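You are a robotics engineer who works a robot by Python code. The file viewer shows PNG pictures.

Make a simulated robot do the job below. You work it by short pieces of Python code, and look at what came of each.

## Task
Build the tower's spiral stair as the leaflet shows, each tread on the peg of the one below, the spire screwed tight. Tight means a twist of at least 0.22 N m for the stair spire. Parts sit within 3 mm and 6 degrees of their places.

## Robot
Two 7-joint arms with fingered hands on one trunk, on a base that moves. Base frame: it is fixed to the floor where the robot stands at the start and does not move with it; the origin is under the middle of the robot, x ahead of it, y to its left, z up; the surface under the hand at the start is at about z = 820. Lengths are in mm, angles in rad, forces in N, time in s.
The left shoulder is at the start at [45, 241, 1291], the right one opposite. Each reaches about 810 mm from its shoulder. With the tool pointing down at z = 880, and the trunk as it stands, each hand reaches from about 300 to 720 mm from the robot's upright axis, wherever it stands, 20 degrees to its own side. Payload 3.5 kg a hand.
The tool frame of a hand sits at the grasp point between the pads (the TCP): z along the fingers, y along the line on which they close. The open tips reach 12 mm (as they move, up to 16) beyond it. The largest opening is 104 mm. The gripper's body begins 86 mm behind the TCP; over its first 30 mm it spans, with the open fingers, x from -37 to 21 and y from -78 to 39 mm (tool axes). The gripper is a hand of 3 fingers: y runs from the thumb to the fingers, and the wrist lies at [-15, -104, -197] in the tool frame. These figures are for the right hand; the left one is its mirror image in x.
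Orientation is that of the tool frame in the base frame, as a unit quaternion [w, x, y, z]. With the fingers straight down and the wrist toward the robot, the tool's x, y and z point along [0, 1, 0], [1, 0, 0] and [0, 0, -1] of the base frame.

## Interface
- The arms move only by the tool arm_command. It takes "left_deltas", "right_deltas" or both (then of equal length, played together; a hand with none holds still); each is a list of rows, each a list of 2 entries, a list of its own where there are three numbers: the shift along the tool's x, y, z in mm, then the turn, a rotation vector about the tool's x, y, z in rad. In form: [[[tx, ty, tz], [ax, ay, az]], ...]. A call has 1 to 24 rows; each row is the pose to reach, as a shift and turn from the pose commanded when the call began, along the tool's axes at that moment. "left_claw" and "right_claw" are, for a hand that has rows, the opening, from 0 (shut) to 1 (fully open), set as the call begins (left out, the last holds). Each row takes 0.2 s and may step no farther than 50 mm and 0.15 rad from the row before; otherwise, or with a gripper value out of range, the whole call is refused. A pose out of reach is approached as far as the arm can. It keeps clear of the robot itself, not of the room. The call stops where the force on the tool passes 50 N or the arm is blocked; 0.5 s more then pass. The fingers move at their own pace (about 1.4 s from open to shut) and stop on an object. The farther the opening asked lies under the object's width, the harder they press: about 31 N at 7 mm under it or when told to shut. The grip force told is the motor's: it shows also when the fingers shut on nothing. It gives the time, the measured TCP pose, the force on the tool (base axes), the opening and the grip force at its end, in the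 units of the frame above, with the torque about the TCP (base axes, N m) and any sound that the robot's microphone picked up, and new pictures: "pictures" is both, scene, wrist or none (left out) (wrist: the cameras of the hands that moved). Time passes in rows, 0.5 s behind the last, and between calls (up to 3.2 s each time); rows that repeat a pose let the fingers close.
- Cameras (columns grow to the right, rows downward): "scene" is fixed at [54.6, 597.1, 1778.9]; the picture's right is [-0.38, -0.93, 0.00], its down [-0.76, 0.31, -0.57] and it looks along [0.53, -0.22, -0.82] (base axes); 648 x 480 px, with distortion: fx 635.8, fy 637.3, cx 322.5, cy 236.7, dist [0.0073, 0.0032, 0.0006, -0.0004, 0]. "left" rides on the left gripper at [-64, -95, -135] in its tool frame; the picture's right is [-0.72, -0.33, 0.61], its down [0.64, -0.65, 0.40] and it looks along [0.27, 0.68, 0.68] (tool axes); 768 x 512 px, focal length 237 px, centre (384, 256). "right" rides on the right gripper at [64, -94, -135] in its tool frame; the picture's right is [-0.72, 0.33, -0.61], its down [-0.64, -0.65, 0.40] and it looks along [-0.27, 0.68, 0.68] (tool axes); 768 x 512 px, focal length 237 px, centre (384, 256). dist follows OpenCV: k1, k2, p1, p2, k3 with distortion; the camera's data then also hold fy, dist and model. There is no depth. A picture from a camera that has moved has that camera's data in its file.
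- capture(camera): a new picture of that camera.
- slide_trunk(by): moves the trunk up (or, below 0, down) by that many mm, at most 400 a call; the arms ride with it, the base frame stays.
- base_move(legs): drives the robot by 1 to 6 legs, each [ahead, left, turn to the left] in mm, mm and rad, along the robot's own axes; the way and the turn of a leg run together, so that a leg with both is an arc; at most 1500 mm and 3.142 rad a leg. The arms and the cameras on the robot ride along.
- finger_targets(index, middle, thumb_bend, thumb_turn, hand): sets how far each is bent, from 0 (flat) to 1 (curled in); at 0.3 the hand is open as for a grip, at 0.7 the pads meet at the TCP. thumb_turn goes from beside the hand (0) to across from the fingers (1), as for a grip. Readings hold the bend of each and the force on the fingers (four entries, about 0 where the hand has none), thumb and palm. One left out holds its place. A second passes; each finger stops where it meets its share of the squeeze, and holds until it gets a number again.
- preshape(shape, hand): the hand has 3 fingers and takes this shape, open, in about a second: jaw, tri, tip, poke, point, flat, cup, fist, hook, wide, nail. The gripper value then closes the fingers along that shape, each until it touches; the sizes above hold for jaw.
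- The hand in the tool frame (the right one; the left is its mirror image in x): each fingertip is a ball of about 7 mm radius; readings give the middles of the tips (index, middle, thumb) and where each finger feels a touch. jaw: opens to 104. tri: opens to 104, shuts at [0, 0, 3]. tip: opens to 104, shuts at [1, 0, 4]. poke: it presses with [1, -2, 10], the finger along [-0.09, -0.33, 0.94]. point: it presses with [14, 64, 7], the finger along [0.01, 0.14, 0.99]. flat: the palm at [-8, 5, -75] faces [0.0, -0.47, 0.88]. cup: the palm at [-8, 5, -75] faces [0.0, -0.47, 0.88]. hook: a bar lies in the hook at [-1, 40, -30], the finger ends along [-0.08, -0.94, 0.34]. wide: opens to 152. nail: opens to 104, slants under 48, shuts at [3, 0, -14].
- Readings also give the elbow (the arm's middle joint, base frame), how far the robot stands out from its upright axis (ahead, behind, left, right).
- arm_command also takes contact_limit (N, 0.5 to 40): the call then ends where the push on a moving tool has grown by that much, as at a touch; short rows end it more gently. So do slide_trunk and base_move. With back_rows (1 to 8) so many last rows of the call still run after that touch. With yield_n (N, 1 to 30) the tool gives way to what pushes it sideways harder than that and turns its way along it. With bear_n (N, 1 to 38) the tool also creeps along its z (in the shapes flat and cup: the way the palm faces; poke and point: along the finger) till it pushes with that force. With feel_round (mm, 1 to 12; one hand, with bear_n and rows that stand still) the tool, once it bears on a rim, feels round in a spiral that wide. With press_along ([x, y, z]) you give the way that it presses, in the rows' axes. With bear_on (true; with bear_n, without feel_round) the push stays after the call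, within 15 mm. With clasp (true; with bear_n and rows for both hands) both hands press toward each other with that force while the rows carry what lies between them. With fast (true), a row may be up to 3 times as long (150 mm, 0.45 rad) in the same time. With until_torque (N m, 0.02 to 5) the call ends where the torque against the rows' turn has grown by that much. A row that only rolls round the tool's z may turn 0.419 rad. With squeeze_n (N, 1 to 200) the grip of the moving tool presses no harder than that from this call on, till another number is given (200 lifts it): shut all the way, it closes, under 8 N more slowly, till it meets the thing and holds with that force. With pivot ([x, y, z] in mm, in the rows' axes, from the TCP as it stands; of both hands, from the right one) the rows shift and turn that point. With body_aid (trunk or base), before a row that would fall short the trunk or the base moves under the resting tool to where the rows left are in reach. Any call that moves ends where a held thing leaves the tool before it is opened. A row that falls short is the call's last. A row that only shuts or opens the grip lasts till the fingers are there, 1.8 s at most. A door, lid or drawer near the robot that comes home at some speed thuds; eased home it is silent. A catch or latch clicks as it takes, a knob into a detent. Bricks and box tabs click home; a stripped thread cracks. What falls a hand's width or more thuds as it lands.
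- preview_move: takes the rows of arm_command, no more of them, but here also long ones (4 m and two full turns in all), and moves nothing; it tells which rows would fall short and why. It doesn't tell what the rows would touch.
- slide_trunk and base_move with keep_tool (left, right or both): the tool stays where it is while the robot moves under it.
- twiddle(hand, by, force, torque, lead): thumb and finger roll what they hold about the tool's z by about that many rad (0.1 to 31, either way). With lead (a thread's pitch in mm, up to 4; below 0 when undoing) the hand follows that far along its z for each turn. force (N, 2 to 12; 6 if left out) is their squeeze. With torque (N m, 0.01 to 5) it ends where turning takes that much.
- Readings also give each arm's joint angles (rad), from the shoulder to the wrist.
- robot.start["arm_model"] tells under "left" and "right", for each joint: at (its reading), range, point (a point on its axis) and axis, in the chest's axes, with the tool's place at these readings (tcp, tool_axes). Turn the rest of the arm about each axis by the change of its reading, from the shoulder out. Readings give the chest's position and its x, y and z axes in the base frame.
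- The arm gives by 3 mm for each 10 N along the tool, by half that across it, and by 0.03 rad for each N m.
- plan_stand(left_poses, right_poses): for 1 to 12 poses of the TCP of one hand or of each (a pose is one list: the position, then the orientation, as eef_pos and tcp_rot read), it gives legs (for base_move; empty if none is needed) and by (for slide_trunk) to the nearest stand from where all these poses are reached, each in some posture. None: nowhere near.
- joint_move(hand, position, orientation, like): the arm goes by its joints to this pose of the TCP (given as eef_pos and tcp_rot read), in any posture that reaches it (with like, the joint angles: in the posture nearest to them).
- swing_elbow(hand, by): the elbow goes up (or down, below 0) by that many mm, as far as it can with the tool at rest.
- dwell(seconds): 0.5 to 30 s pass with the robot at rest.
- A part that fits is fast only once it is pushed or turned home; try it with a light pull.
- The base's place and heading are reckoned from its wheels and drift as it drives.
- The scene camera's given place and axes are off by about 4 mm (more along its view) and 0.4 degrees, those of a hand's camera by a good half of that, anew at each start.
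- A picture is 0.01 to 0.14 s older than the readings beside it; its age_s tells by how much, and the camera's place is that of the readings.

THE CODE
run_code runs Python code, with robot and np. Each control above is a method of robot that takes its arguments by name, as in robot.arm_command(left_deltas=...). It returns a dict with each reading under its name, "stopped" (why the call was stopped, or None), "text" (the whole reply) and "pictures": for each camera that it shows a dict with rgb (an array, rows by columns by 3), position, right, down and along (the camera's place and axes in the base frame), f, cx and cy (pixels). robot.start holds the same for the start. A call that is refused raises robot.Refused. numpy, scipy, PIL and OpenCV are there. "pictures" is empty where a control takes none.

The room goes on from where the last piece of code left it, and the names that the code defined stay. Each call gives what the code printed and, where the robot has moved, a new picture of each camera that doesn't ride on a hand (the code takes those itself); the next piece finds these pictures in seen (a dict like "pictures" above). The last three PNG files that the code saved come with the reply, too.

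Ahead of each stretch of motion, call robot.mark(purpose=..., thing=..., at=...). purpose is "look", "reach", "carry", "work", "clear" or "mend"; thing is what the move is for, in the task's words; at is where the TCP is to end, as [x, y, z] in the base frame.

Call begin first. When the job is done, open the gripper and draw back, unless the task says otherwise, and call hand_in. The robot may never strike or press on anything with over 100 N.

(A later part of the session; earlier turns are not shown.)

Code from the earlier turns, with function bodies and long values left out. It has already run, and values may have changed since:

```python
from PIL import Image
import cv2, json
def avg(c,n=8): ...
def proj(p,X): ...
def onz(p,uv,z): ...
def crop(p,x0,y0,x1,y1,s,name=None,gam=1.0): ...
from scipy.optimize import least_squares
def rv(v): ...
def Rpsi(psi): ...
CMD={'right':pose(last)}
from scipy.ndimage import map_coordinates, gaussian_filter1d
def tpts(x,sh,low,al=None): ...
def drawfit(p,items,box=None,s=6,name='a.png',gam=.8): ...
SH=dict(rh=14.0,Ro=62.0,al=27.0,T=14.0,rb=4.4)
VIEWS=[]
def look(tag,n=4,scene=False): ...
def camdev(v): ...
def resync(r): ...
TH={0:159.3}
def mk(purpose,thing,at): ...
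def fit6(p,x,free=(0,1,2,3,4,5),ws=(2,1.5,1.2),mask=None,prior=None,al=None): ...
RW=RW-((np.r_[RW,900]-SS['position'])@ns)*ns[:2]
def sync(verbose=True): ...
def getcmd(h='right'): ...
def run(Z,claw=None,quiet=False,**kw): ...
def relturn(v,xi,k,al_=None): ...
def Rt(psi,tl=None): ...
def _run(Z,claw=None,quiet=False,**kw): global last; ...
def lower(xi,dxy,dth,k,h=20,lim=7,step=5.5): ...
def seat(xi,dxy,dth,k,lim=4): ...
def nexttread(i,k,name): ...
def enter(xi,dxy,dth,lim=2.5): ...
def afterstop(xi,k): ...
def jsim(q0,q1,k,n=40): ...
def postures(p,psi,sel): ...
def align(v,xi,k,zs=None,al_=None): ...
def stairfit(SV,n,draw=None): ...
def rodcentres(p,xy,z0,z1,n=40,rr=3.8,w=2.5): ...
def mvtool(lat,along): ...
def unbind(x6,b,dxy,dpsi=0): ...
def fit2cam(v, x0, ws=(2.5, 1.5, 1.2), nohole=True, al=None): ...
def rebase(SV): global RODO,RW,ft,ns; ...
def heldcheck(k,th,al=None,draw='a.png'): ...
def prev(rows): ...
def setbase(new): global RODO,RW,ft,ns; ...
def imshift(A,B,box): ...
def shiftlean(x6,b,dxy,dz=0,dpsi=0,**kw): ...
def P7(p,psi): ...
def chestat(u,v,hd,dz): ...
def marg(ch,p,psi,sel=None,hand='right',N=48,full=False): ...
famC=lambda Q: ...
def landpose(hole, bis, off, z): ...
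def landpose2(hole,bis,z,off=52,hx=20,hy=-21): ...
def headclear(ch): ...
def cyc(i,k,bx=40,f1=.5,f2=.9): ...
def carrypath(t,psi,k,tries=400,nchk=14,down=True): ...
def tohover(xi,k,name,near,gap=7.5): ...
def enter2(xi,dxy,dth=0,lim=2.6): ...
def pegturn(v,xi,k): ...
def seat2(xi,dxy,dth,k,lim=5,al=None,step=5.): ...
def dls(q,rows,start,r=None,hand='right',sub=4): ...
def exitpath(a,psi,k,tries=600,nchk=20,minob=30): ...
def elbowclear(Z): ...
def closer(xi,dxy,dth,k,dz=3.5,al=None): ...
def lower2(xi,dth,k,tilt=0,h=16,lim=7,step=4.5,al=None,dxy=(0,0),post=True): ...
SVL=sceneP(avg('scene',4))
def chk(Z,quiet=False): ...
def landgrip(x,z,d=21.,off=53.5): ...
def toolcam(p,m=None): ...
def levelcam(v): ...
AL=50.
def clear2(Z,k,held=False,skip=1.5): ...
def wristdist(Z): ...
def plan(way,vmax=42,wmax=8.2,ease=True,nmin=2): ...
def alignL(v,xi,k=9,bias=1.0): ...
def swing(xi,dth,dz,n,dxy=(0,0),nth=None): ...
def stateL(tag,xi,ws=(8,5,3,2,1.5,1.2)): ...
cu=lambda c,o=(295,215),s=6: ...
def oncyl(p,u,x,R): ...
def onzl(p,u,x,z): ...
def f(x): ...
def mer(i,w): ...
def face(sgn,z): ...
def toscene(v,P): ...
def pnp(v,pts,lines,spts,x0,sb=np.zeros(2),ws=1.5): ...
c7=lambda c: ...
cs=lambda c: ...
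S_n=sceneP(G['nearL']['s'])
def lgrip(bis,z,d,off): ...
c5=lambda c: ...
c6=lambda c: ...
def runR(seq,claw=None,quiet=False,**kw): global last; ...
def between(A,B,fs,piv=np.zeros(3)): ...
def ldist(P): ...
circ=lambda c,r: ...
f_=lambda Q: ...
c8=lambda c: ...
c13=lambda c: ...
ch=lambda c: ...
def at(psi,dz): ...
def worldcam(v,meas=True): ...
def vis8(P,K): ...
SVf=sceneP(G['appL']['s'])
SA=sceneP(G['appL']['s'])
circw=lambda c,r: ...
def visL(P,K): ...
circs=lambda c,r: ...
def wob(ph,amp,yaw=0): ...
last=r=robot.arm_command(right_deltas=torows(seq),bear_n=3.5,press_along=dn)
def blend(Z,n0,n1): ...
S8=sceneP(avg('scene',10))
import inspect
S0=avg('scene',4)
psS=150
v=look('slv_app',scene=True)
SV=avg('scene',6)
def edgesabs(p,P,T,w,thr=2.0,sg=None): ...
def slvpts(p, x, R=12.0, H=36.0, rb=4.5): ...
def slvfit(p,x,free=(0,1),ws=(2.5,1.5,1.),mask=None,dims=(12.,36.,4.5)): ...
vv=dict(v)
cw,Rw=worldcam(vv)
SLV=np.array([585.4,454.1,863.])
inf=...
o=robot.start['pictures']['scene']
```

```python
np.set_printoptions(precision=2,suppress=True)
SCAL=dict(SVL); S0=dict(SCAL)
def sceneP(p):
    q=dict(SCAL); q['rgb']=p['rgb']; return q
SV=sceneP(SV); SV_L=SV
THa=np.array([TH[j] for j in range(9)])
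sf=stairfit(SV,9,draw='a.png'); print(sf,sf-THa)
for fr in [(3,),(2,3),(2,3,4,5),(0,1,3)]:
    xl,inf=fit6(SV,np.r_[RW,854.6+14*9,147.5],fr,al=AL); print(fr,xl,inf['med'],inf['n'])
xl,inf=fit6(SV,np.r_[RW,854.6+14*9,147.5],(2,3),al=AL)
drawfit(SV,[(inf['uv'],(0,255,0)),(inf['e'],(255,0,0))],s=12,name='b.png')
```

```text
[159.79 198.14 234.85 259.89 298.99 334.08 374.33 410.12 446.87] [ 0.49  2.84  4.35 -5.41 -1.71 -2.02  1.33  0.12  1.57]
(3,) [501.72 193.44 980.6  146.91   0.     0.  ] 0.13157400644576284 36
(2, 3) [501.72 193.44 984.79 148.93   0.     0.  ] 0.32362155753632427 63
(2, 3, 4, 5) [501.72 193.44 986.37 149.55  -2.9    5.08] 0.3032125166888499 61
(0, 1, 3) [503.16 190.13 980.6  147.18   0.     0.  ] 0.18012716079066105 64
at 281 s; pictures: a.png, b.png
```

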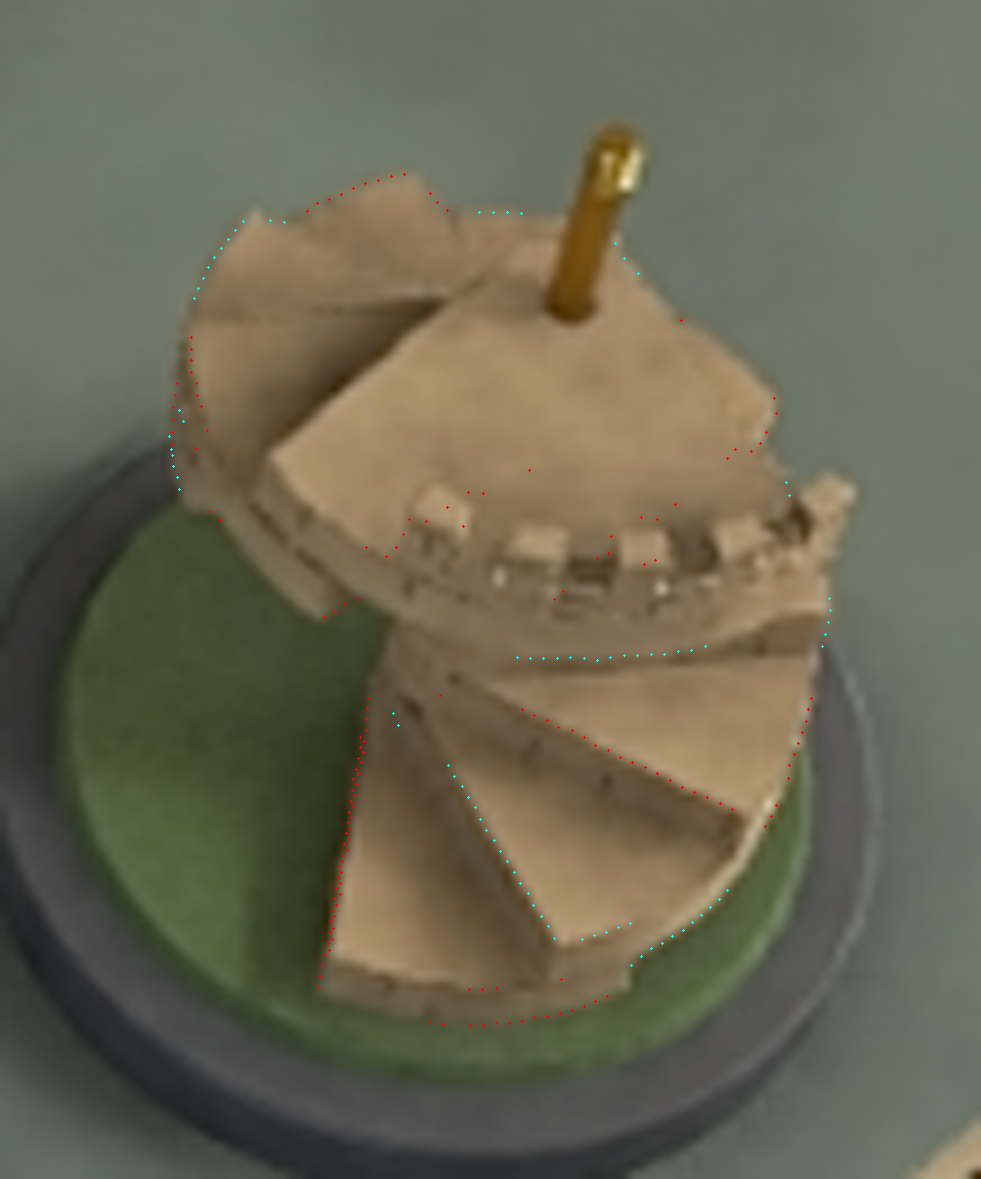

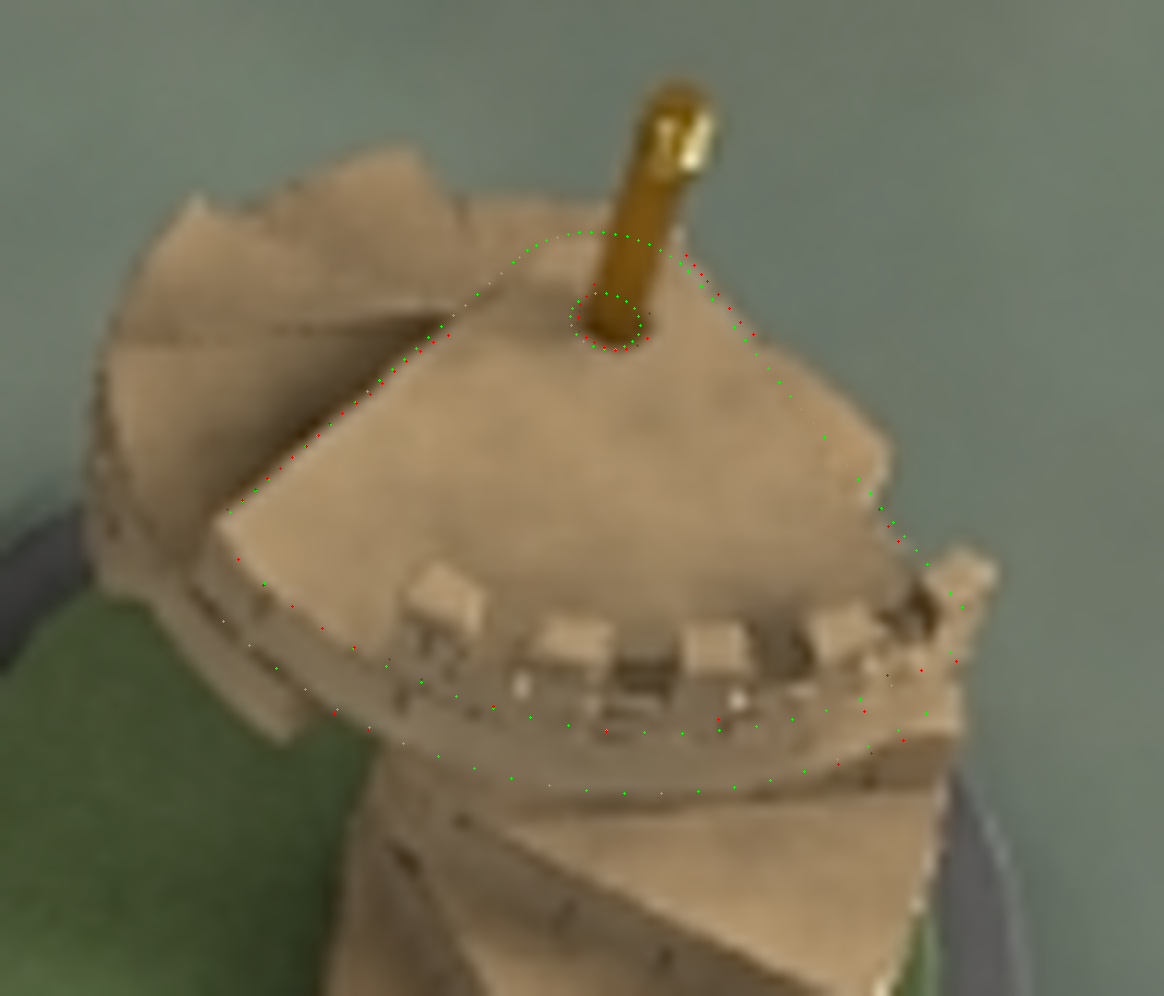

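```python
cands={'SVL':SVL,'S8':S8,'SA':SA,'SVf':SVf,'S_n':S_n}
for i in (64,70,71,72,73):
    if 's' in VIEWS[i]: cands[VIEWS[i]['tag']+str(i)]=sceneP(VIEWS[i]['s'])
ims=[]
for k_,o in cands.items():
    im=crop(o,410,200,505,290,4,gam=.8).copy(); cv2.putText(im,k_,(5,20),0,.7,(255,255,0),2); ims.append(im)
im=crop(SV,410,200,505,290,4,gam=.8).copy(); ims.append(im)
while len(ims)%3: ims.append(0*im)
Image.fromarray(np.vstack([np.hstack(ims[i:i+3]) for i in range(0,len(ims),3)])).save('a.png')
```

```text
at 281 s; pictures: a.png
```

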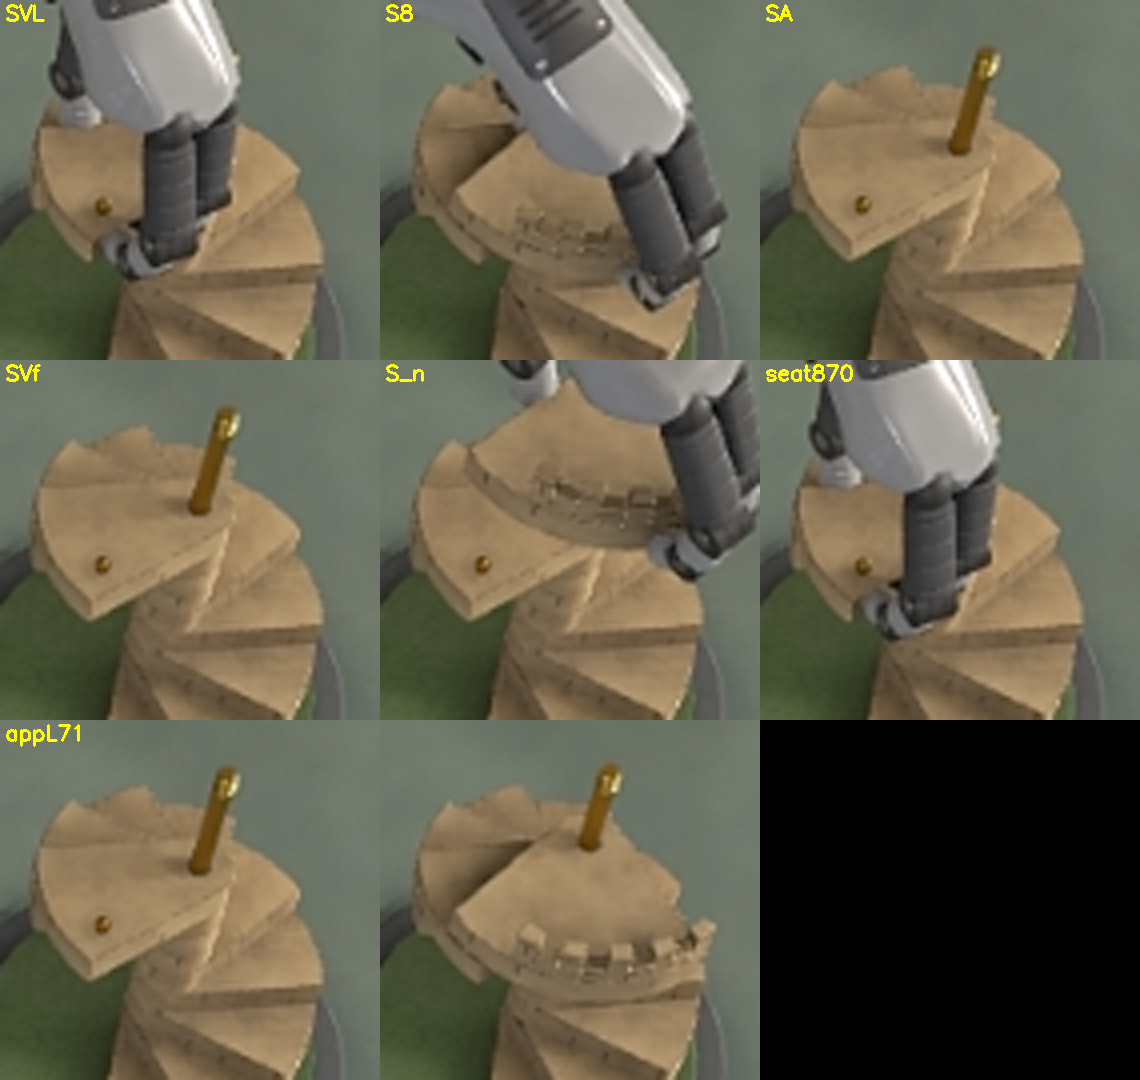

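```python
from scipy.ndimage import map_coordinates as mc
def imshift2(A,B,box,init=(0,0)):
    x0,y0,x1,y1=box; g=lambda p: cv2.GaussianBlur(p['rgb'].astype(np.float32),(0,0),.7)
    a,b=g(A),g(B); yy,xx=np.mgrid[y0:y1,x0:x1].astype(np.float32)
    def f(v): return np.concatenate([(mc(b[...,c],[yy+v[1],xx+v[0]],order=3)*v[2]+v[3]-a[y0:y1,x0:x1,c]).ravel() for c in range(3)])
    return least_squares(f,[init[0]+.01,init[1]+.01,1,0],loss='soft_l1',f_scale=3).x
print('tip',imshift2(SVf,SV,(460,208,473,221)))
print('bore',imshift2(SVf,SV,(455,234,466,242),(2,-6)))
print('base R',imshift2(SVf,SV,(468,295,498,330)),'base L',imshift2(SVf,SV,(394,265,415,310)),'leaflet',imshift2(SVf,SV,(330,165,380,215)))
print('per mm z',proj(SV,[np.r_[RW,981]])-proj(SV,[np.r_[RW,980]]))
xt,inf=fit6(SVf,np.r_[RW,854.6+14*8,445.3],(0,1,3)); print(xt,inf['med'])
xt,inf=fit6(SVf,np.r_[RW,854.6+14*8,445.3],(2,3)); print(xt,inf['med'])
Image.fromarray(np.hstack([crop(SVf,440,205,485,250,14,gam=.8),crop(SV,440,205,485,250,14,gam=.8)])).save('a.png')
d=np.clip(128+2*(SV['rgb']-SVf['rgb']),0,255); Image.fromarray(crop(dict(rgb=d),385,190,515,340,6)).save('b.png')
```

```text
tip [ 0.49 -0.44  0.99  0.84]
bore [ 2.31 -6.05  0.97  0.82]
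base R [ 0.   -0.11  1.    0.52] base L [ 0.5  -0.69  0.98  0.89] leaflet [0.01 0.01 0.98 3.25]
per mm z [[ 0.11 -0.38]]
[502.56 193.01 966.6  445.05   0.     0.  ] 0.20359038129103862
[501.72 193.44 967.79 444.59   0.     0.  ] 0.2034060037416484
at 281 s; pictures: a.png, b.png
```

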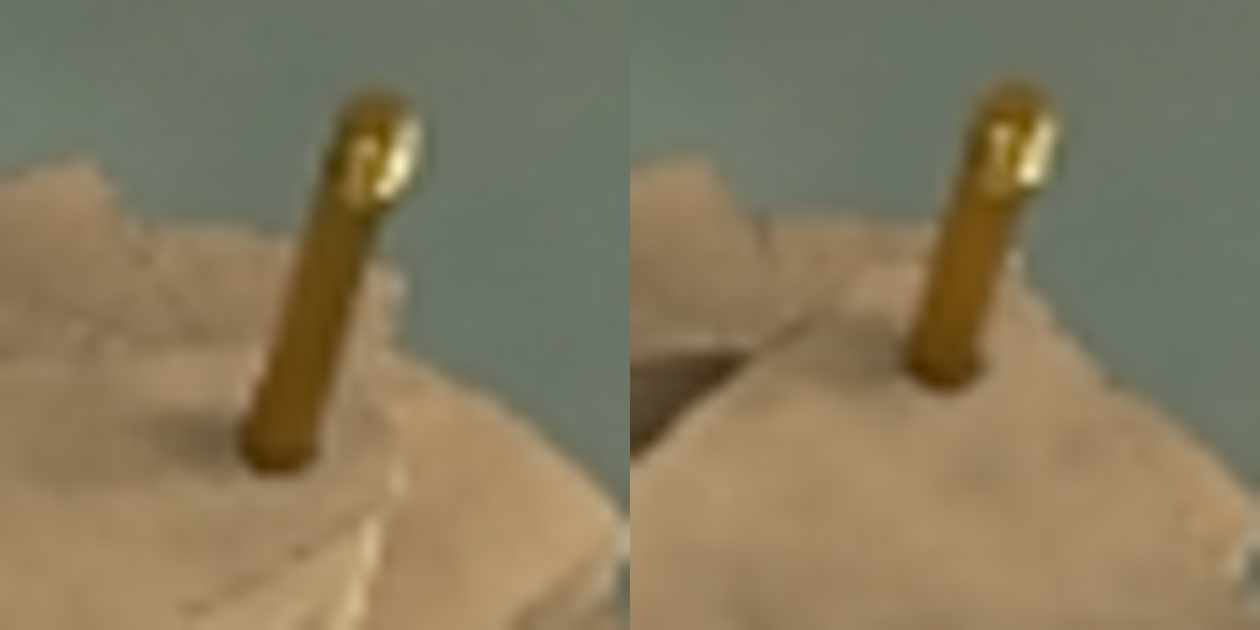

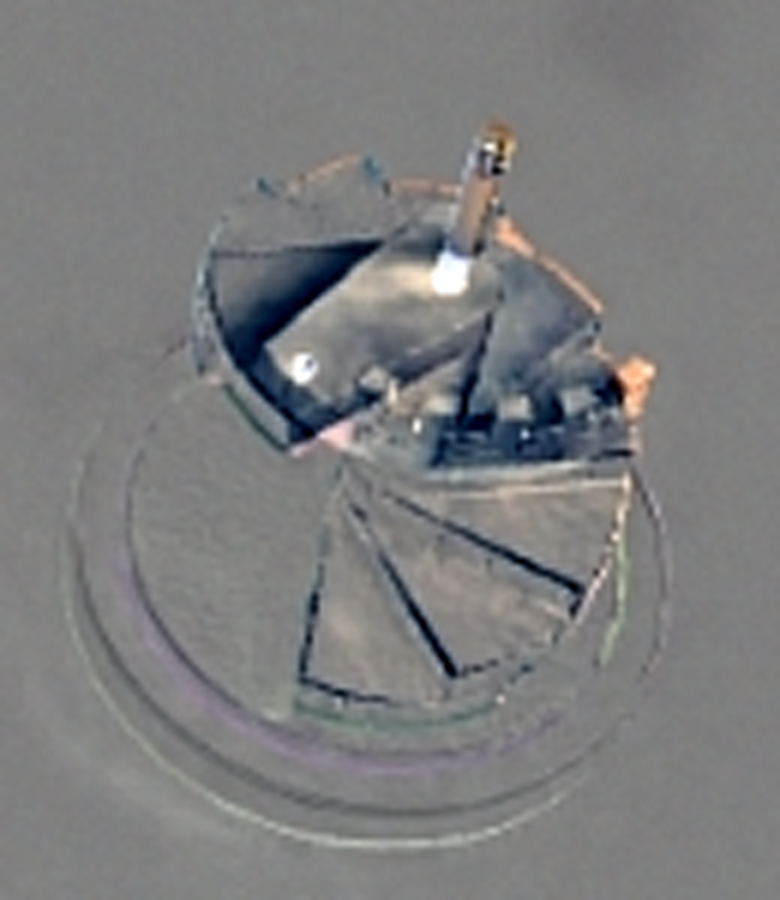

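```python
SV=sceneP(avg('scene',24)); SV_L=SV
d_=onz(SV,proj(SV,[np.r_[RW,1028]])[0]+[.49,-.44],1028)[:2]-RW; print('rod shift',d_)
for box in [(394,265,415,310),(410,305,445,332),(440,312,475,333),(468,295,498,330),(488,265,500,300)]: print(box,imshift2(SVf,SV,box))
a=crop(SV,412,222,470,278,20,gam=.9); b=crop(SVf,412,222,470,278,20,gam=.9)
Image.fromarray(a).save('a.png'); Image.fromarray(b).save('b.png')
vr=VIEWS[90]; Image.fromarray(crop(vr['p'],230,235,440,450,5,gam=.8)).save('c.png')
```

```text
rod shift [ 0.47 -1.11]
(394, 265, 415, 310) [ 0.5  -0.69  0.98  0.89]
(410, 305, 445, 332) [ 0.38 -0.79  0.99  0.22]
(440, 312, 475, 333) [ 0.03 -0.6   1.01 -0.27]
(468, 295, 498, 330) [ 0.   -0.04  1.    0.48]
(488, 265, 500, 300) [ 0.52 -0.98  0.95  3.31]
at 281 s; pictures: a.png, b.png, c.png
```

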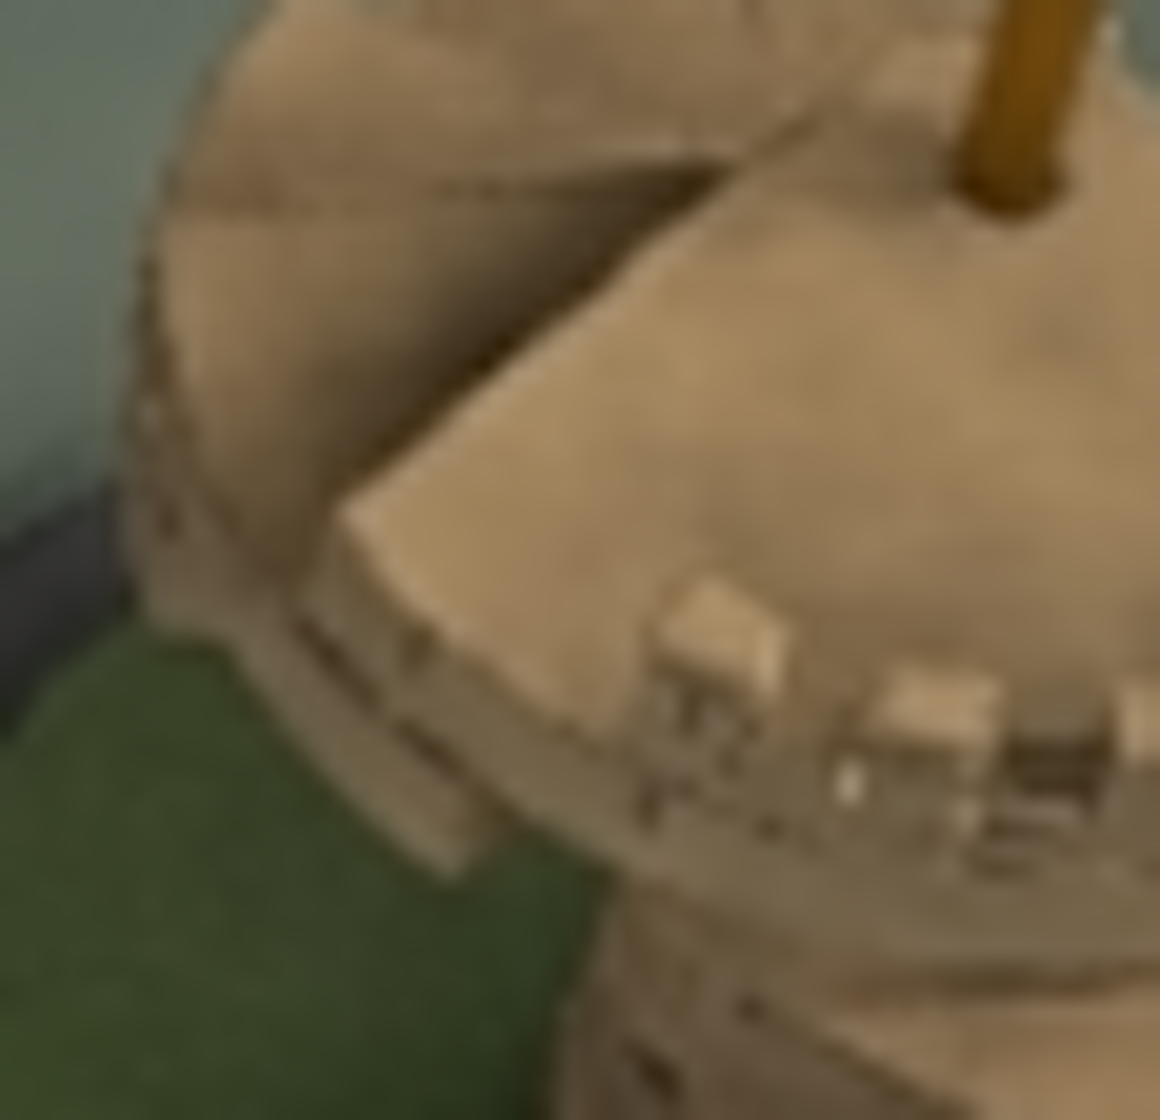

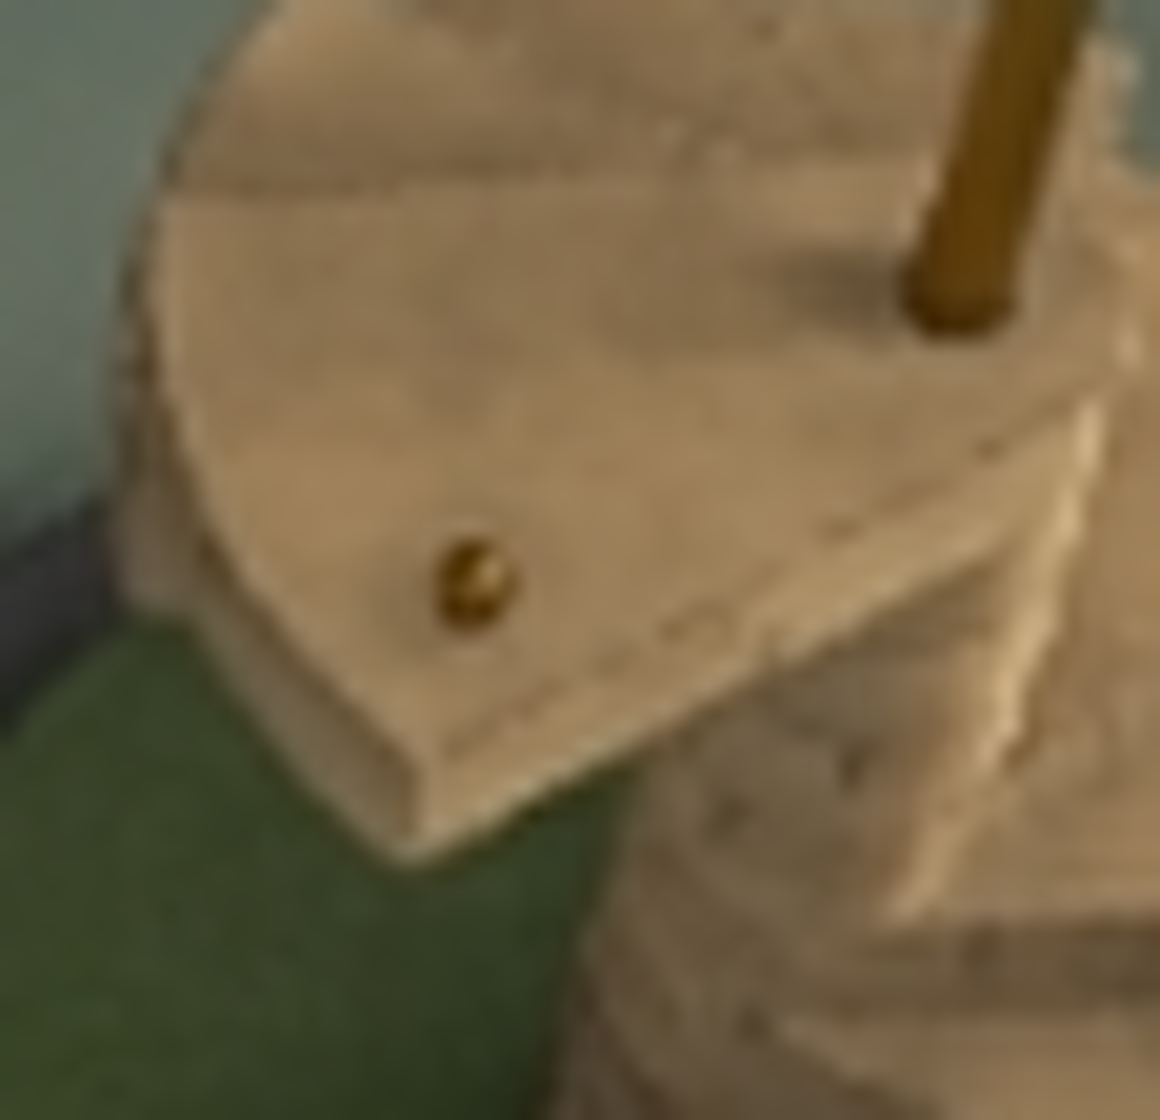

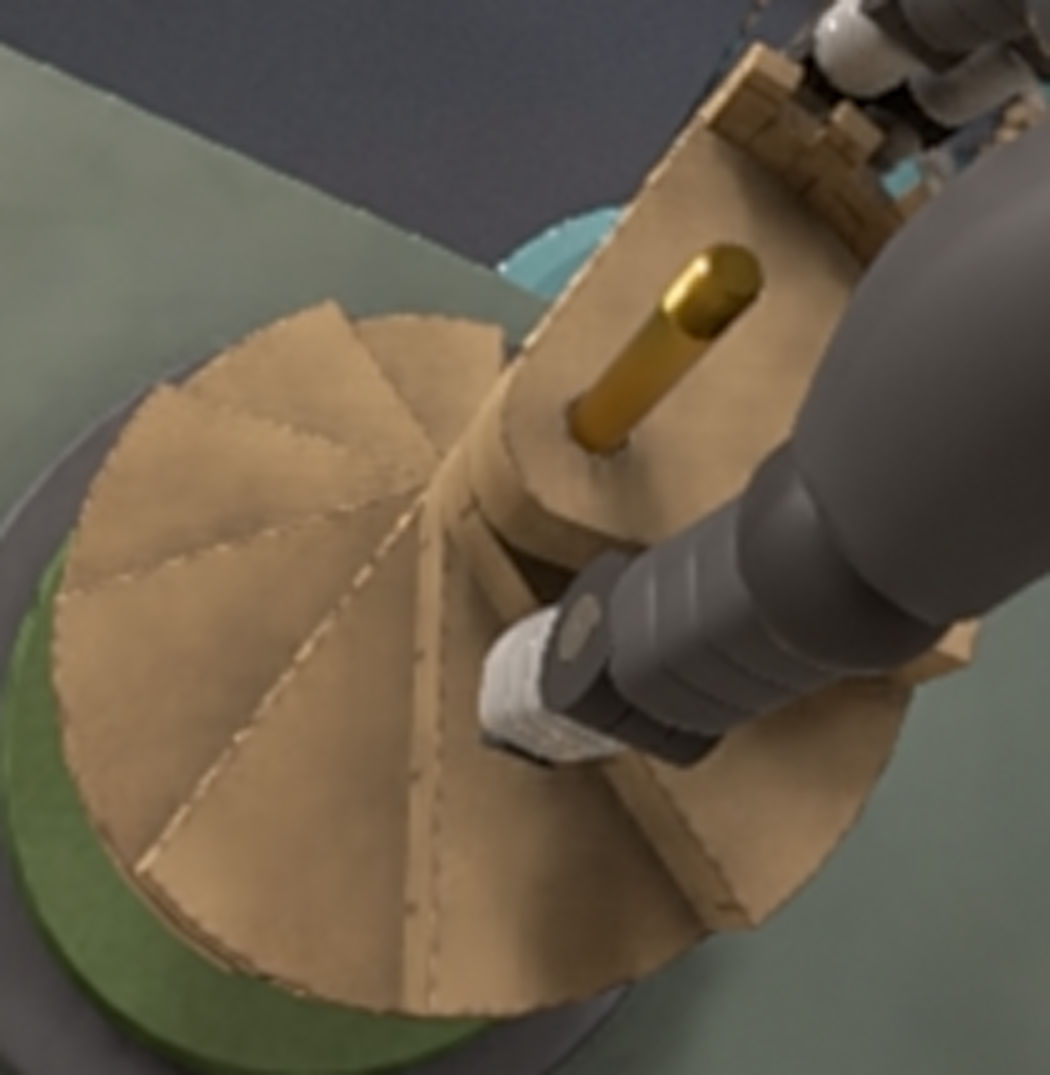

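```python
RW0=RW.copy(); RWn=RW+np.array([.6,-1.0])
def unroll(p,c,az0,az1,z0,z1,R=62):
    az=np.radians(np.arange(az0,az1,.1)); z=np.arange(z1,z0,-.1); A,Zz=np.meshgrid(az,z)
    P=np.stack([c[0]+R*np.cos(A),c[1]+R*np.sin(A),Zz],-1); uv=proj(p,P.reshape(-1,3)).reshape(*A.shape,2)
    return np.stack([mc(p['rgb'][...,k].astype(np.float32),[uv[...,1],uv[...,0]],order=3) for k in range(3)],-1),np.degrees(az),z
U1,az,zz=unroll(SV,RWn+[.8,-.4],70,200,940,1005); U0,_,_=unroll(SVf,RW0+[.8,-.4],70,200,940,1005)
def ann(U):
    U=np.clip(U*1.3,0,255).astype(np.uint8).copy()
    for z in (952.6,966.6,980.6): y=int((1005-z)*10); U[y,::6]=(0,255,255)
    return U
Image.fromarray(ann(U1)).save('a.png'); Image.fromarray(ann(U0)).save('b.png')
for a0,a1 in [(100,104),(104,108),(108,112),(120,130),(140,150),(160,170)]:
    m=(az>a0)&(az<a1)
    for U,nm in ((U1,'now'),(U0,'before')):
        g=U[:,m].mean(1); dR=np.gradient(gaussian_filter1d(g[:,0],4))*10
        from scipy.signal import find_peaks
        pk,_=find_peaks(np.abs(dR),height=2.5); print(a0,nm,[(round(zz[i],1),round(float(dR[i]),1)) for i in pk])
```

```text
100 now [(np.float64(995.0), 8.4), (np.float64(991.3), 9.8), (np.float64(983.2), -12.4), (np.float64(969.2), -10.4), (np.float64(964.9), 8.6), (np.float64(953.3), -10.6)]
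100 before [(np.float64(966.5), -12.9), (np.float64(962.2), 2.9), (np.float64(952.1), -11.8)]
104 now [(np.float64(1001.8), 8.1), (np.float64(998.0), 4.0), (np.float64(981.4), -16.7), (np.float64(969.1), -5.4), (np.float64(964.6), 5.8), (np.float64(953.3), -12.1)]
104 before [(np.float64(989.5), -2.9), (np.float64(966.9), -13.6), (np.float64(952.7), -14.2)]
108 now [(np.float64(981.6), -17.9), (np.float64(968.8), -10.9), (np.float64(965.2), 10.4), (np.float64(953.3), -13.2)]
108 before [(np.float64(996.3), -11.7), (np.float64(988.9), -3.0), (np.float64(985.0), 11.9), (np.float64(978.3), 3.9), (np.float64(966.6), -12.7), (np.float64(952.8), -15.2)]
120 now [(np.float64(996.4), -7.7), (np.float64(982.0), -6.9), (np.float64(978.4), 2.6), (np.float64(973.2), 2.9), (np.float64(967.5), -12.8)]
120 before [(np.float64(985.2), -3.1), (np.float64(981.1), -6.9), (np.float64(976.1), -6.8), (np.float64(972.4), -3.9)]
140 now [(np.float64(1004.2), 6.9), (np.float64(996.2), -13.5), (np.float64(989.6), 6.1), (np.float64(985.6), -5.3), (np.float64(967.0), -3.2), (np.float64(958.7), 4.3), (np.float64(953.5), -6.6)]
140 before [(np.float64(1003.7), -2.7), (np.float64(972.4), -4.9), (np.float64(958.6), 4.5), (np.float64(951.7), -5.4)]
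160 now [(np.float64(995.3), -6.5), (np.float64(990.4), 8.2), (np.float64(986.5), -7.4), (np.float64(982.7), 3.3), (np.float64(967.6), -6.9), (np.float64(963.1), 9.7), (np.float64(940.8), -3.5)]
160 before [(np.float64(995.3), 2.6), (np.float64(975.9), -14.3), (np.float64(962.2), 7.0), (np.float64(954.6), 2.8), (np.float64(940.7), -2.9)]
at 281 s; pictures: a.png, b.png
```

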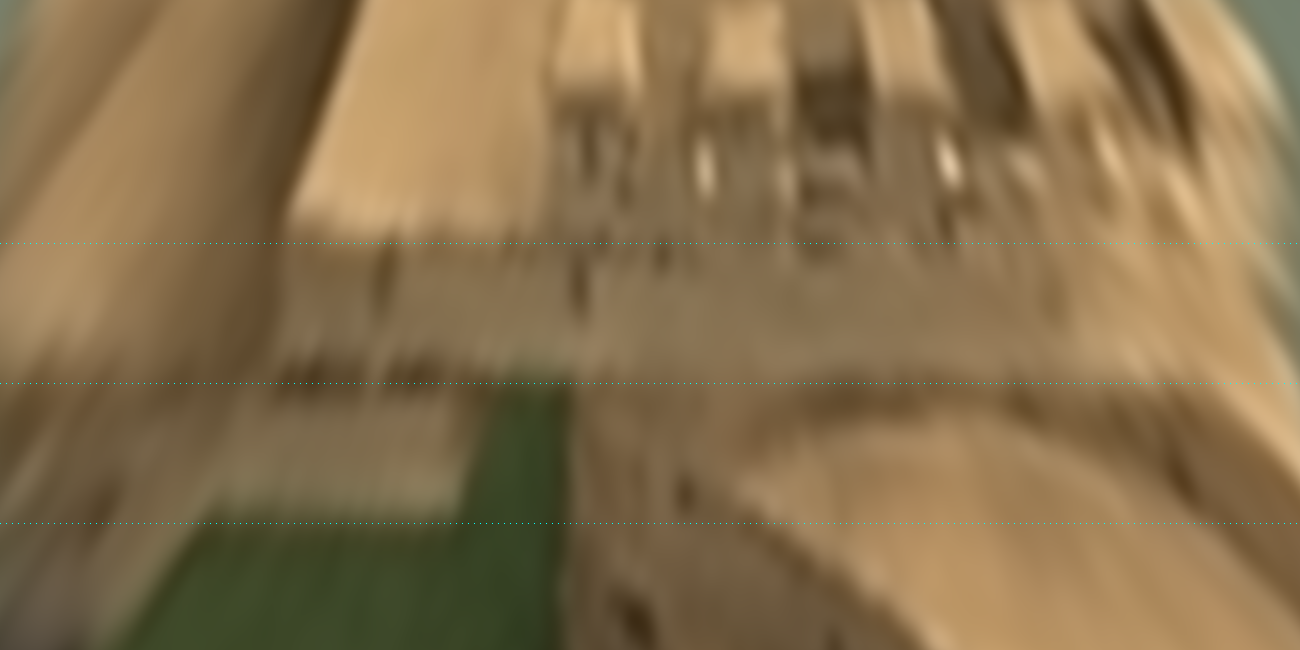

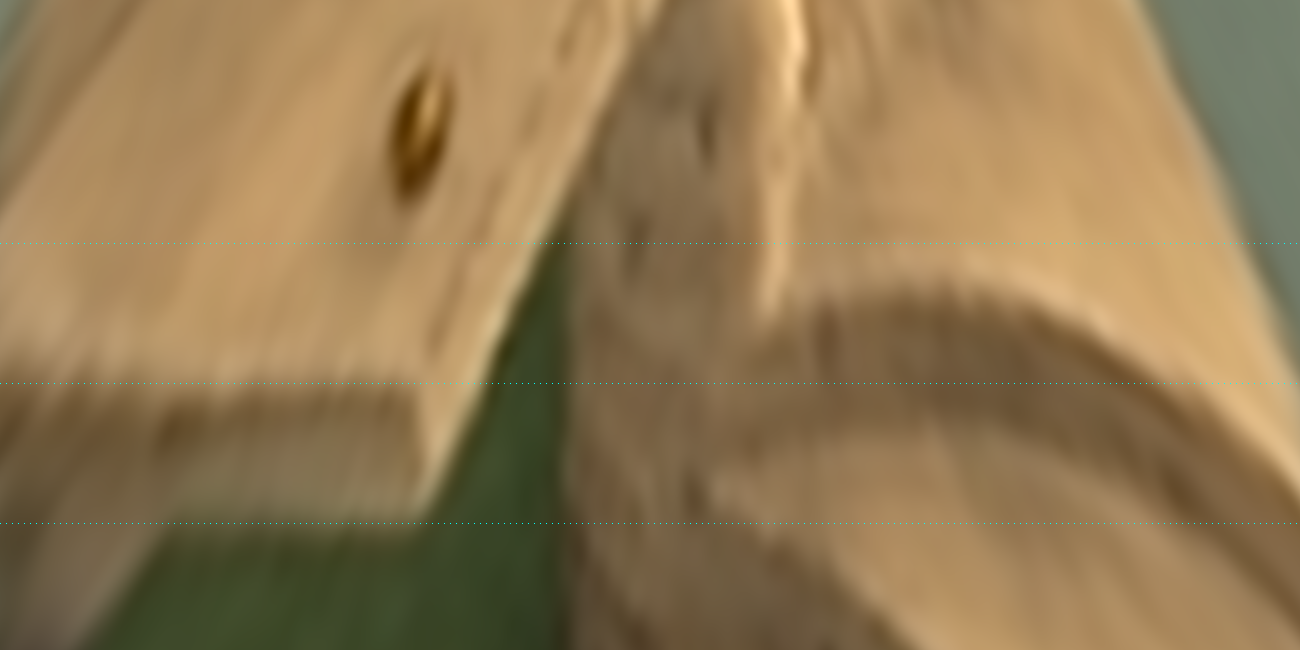

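```python
RW=RWn.copy()
gS=np.r_[SLV[:2],853.5]-Rpsi(psS)@[-2.6,.35,0]
Z=plan([(gS+[0,0,22],psS),(gS,psS)],vmax=18); print(Z)
mk('reach','sleeve',gS)
r=run(Z,claw=0.42)
v=look('slv_pre',n=8); cw,Rw=worldcam(v); camdev(v)
x,inf=slvfit(cw,[*SLV,0,0],(0,1),dims=(11.9,36.3,4.3)); print(x,inf['med'],inf['n'])
print('in tool',Rw.T@(x[:3]-CMD['right'][0]))
x2,inf2=slvfit(cw,x,(0,1,2),dims=(11.9,36.3,4.3)); print(x2,inf2['med'])
drawfit(cw,[(inf['uv'],(0,255,0)),(inf['e'],(255,0,0))],box=[300,245,440,375],s=9,name='a.png',gam=.6)
Image.fromarray(crop(v['p'],215,235,345,345,9,gam=.6)).save('b.png')
```

```text
[[582.95 450.83 895.7  150.  ]
 [584.2  451.56 882.36 150.  ]
 [584.4  451.67 868.94 150.  ]
 [584.4  451.67 858.2  150.  ]
 [584.4  451.67 853.5  150.  ]]
stop: None | t 282.5
 pos [584.2, 451.9, 853.8] psi 150.10 zaxis [-0.  0. -1.] F [-0.2, -0.2, -1.0] T [0.01, -0.03, 0.02] open 42.2 grip 0.0
 q [1.143, 0.504, -1.513, 0.782, 2.077, -1.253, -1.871] elbow [525.3, 211.8, 1172.1] chest [88.5, 316.9, 1301.8]
 tips [[5.9, 27.9, 3.8], [-10.6, 28.6, 4.0], [0.6, -28.4, 2.5]] ff [0.1, 0.0, 0.0, 0.0, 0.1, 0.1]
  ["right joints allow a turn about the tool's z of: [0.873, -0.349]"]
 meas-cmd [-0.2   0.23  0.3 ] [0.1  0.06 0.1 ]
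 cam-cmd [ 0.59  0.1  -0.09] [0.15 0.04 0.08]
[584.54 453.73 863.     0.     0.    11.9   36.3    4.3 ] 0.16429173870997293 105
in tool [-1.86  0.93 -9.49]
[584.42 453.91 862.74   0.     0.    11.9   36.3    4.3 ] 0.184861179441592
at 283 s; pictures: scene, a.png, b.png
```

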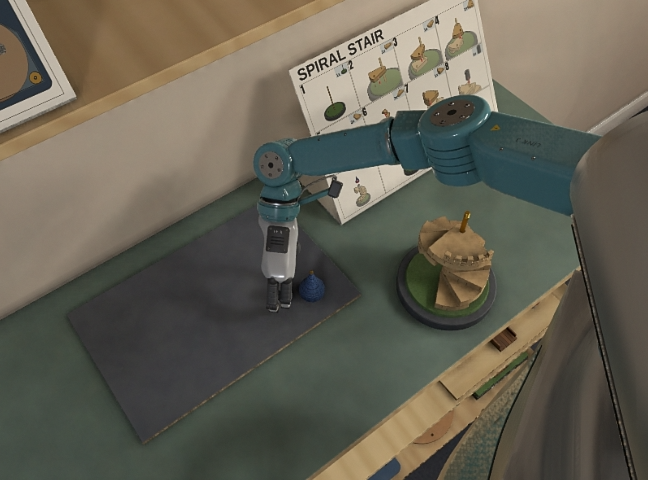

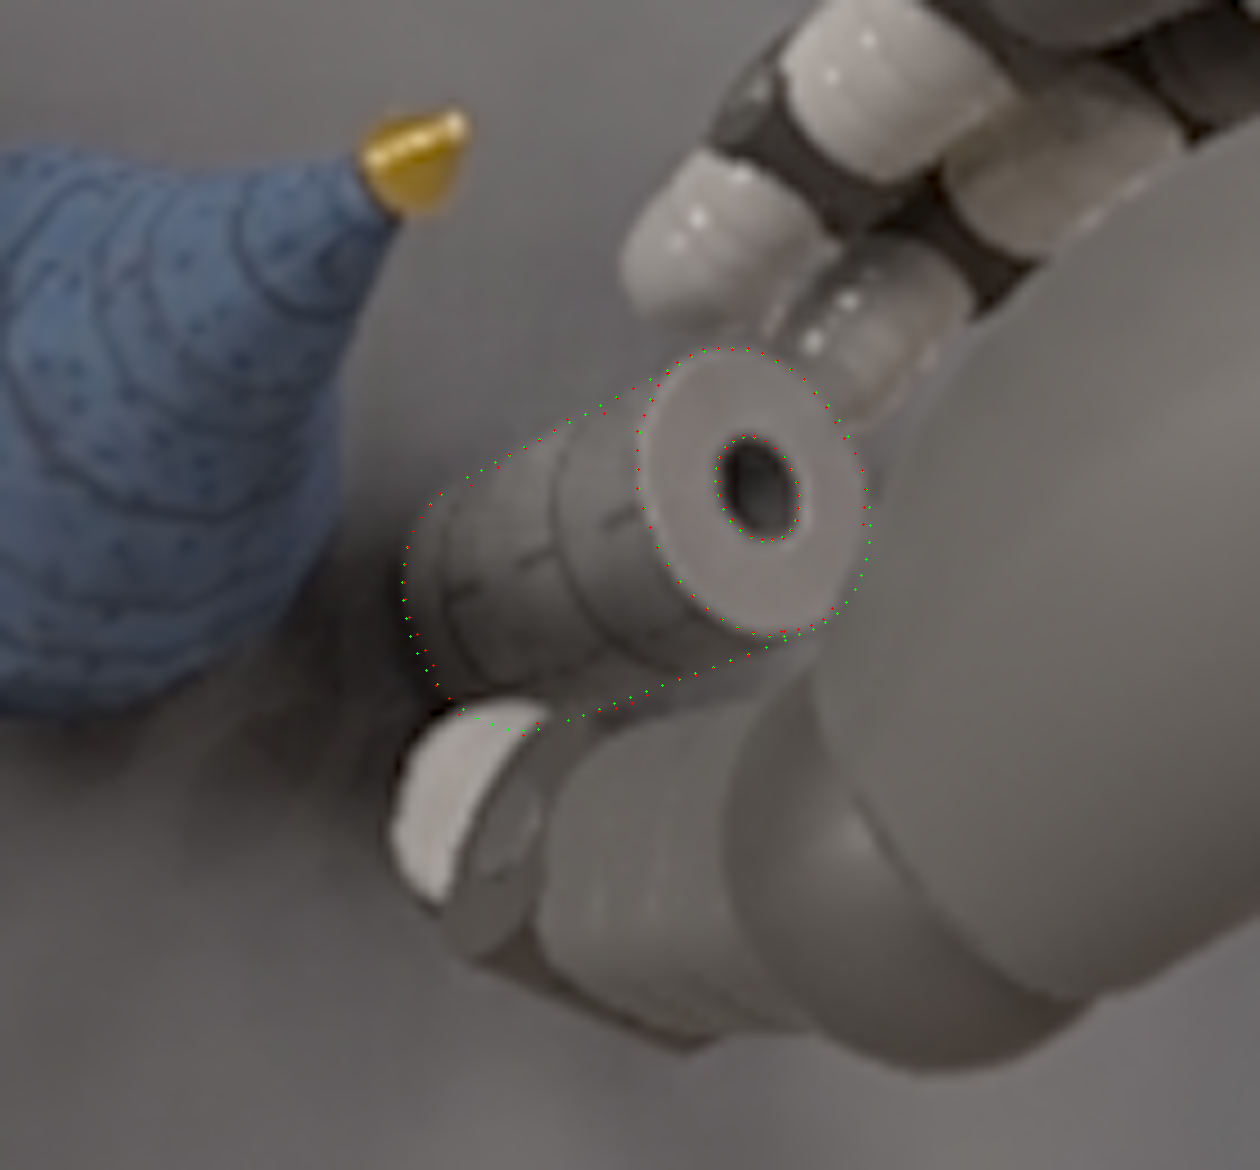

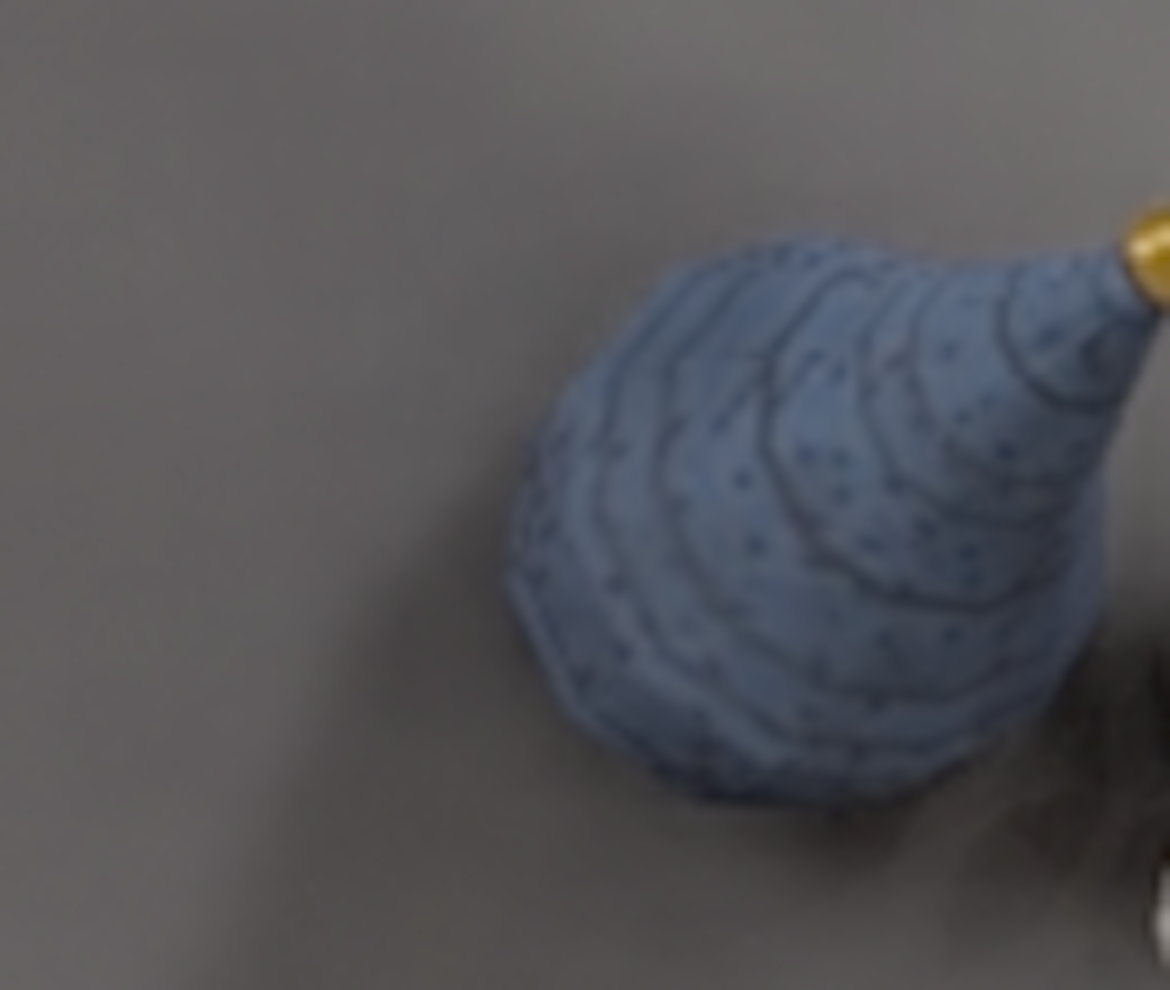

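```python
VS_pre=v
gS=CMD['right'][0]+Rpsi(psS)@[.3,.2,0]
r=run(np.array([np.r_[gS,psS]]*3),claw=0.0,squeeze_n=7.5)
v=look('slv_grip',n=8); cw,Rw=worldcam(v); camdev(v)
pt=toolcam(v['p'])
def slvtool(v,x0=None,free=(0,1,3,4)):
    pt=toolcam(v['p']); x0=np.r_[Rpsi(0)@[-2.3,.7,-9.5],0,0] if x0 is None else x0
    x,inf=slvfit(pt,x0,free,dims=(11.9,36.3,4.3)); return x,inf,pt
xs,inf,pt=slvtool(v); print('level-frame top',xs,inf['med'],inf['n'])
drawfit(pt,[(inf['uv'],(0,255,0)),(inf['e'],(255,0,0))],box=[320,255,430,365],s=11,name='a.png',gam=.6)
print(last['text'])
```

```text
stop: None | t 284.5
 pos [584.3, 451.9, 853.9] psi 150.10 zaxis [-0.  0. -1.] F [0.2, -0.2, 0.4] T [0.02, -0.04, -0.03] open 15.4 grip 7.6
 q [1.143, 0.504, -1.515, 0.782, 2.077, -1.253, -1.871] elbow [525.3, 211.8, 1172.1] chest [88.5, 317.0, 1301.8]
 tips [[6.6, 12.6, 4.2], [-10.7, 14.3, 4.3], [0.5, -16.7, 2.9]] ff [4.8, 3.2, 0.0, 0.1, 7.3, 0.0]
  ['right_mean force: [-0.11, -0.22, -0.26]', 'right_touch: [[3.2, 8.7, 4.2], [-9.6, 9.2, 4.0], [-2.3, -11.9, 3.4]]', "right joints allow a turn about the tool's z of: [0.873, -0.349]"]
 meas-cmd [0.22 0.39 0.4 ] [0.1  0.06 0.1 ]
 cam-cmd [ 1.    0.24 -0.04] [0.14 0.02 0.07]
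level-frame top [-0.86 -2.69  9.5  -1.08  0.43 11.9  36.3   4.3 ] 0.16999177833888335 80
clock: 284.5
left_eef_pos: [26.7, 810.0, 1077.2]
left_tcp_rot: [-0.004, 0.42, 0.908, -0.016]
left_wrist_force: [-0.4, 0.0, -0.2]
left_mean force: [0.01, 0.78, -0.22]
left_ft_torque: [0.01, -0.02, -0.02]
left_opening: 103.8
left_gripper_force: 0.0
left_shape: jaw
left_bend: [0.3, 0.3, 0.3, 0.97]
left_finger forces: [0.0, 0.0, 0.0, 0.0, 0.0, 0.0]
left_fingertips: [[-6.2, 58.6, 3.2], [11.3, 58.8, 3.7], [-0.6, -59.5, 1.4]]
left_joint angles: [-0.398, 0.791, 0.845, 2.464, 1.087, -1.625, 0.229]
left_elbow: [-254.5, 641.4, 1116.1]
right_eef_pos: [584.3, 451.9, 853.9]
right_tcp_rot: [0.0, -0.501, 0.866, 0.001]
right_wrist_force: [0.2, -0.2, 0.4]
right_mean force: [-0.11, -0.22, -0.26]
right_ft_torque: [0.02, -0.04, -0.03]
right_opening: 15.4
right_gripper_force: 7.6
right_shape: jaw
right_bend: [0.65, 0.65, 0.63, 1.0]
right_finger forces: [4.8, 3.2, 0.0, 0.1, 7.3, 0.0]
right_fingertips: [[6.6, 12.6, 4.2], [-10.7, 14.3, 4.3], [0.5, -16.7, 2.9]]
right_touch: [[3.2, 8.7, 4.2], [-9.6, 9.2, 4.0], [-2.3, -11.9, 3.4]]
right_joint angles: [1.143, 0.504, -1.515, 0.782, 2.077, -1.253, -1.871]
right_elbow: [525.3, 211.8, 1172.1]
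right joints allow a turn about the tool's z of: [0.873, -0.349]
trunk travel left (down, up): [-396.0, 358.0]
robot x, y, heading: [71.3, 302.8, 0.707]
stands out: [579.0, 240.0, 542.0, 420.0]
chest position: [88.5, 317.0, 1301.8]
chest axes: [[0.7597, 0.6472, -0.0633], [-0.6485, 0.7612, 0.0], [0.0482, 0.041, 0.998]]
at 285 s; pictures: scene, a.png
```

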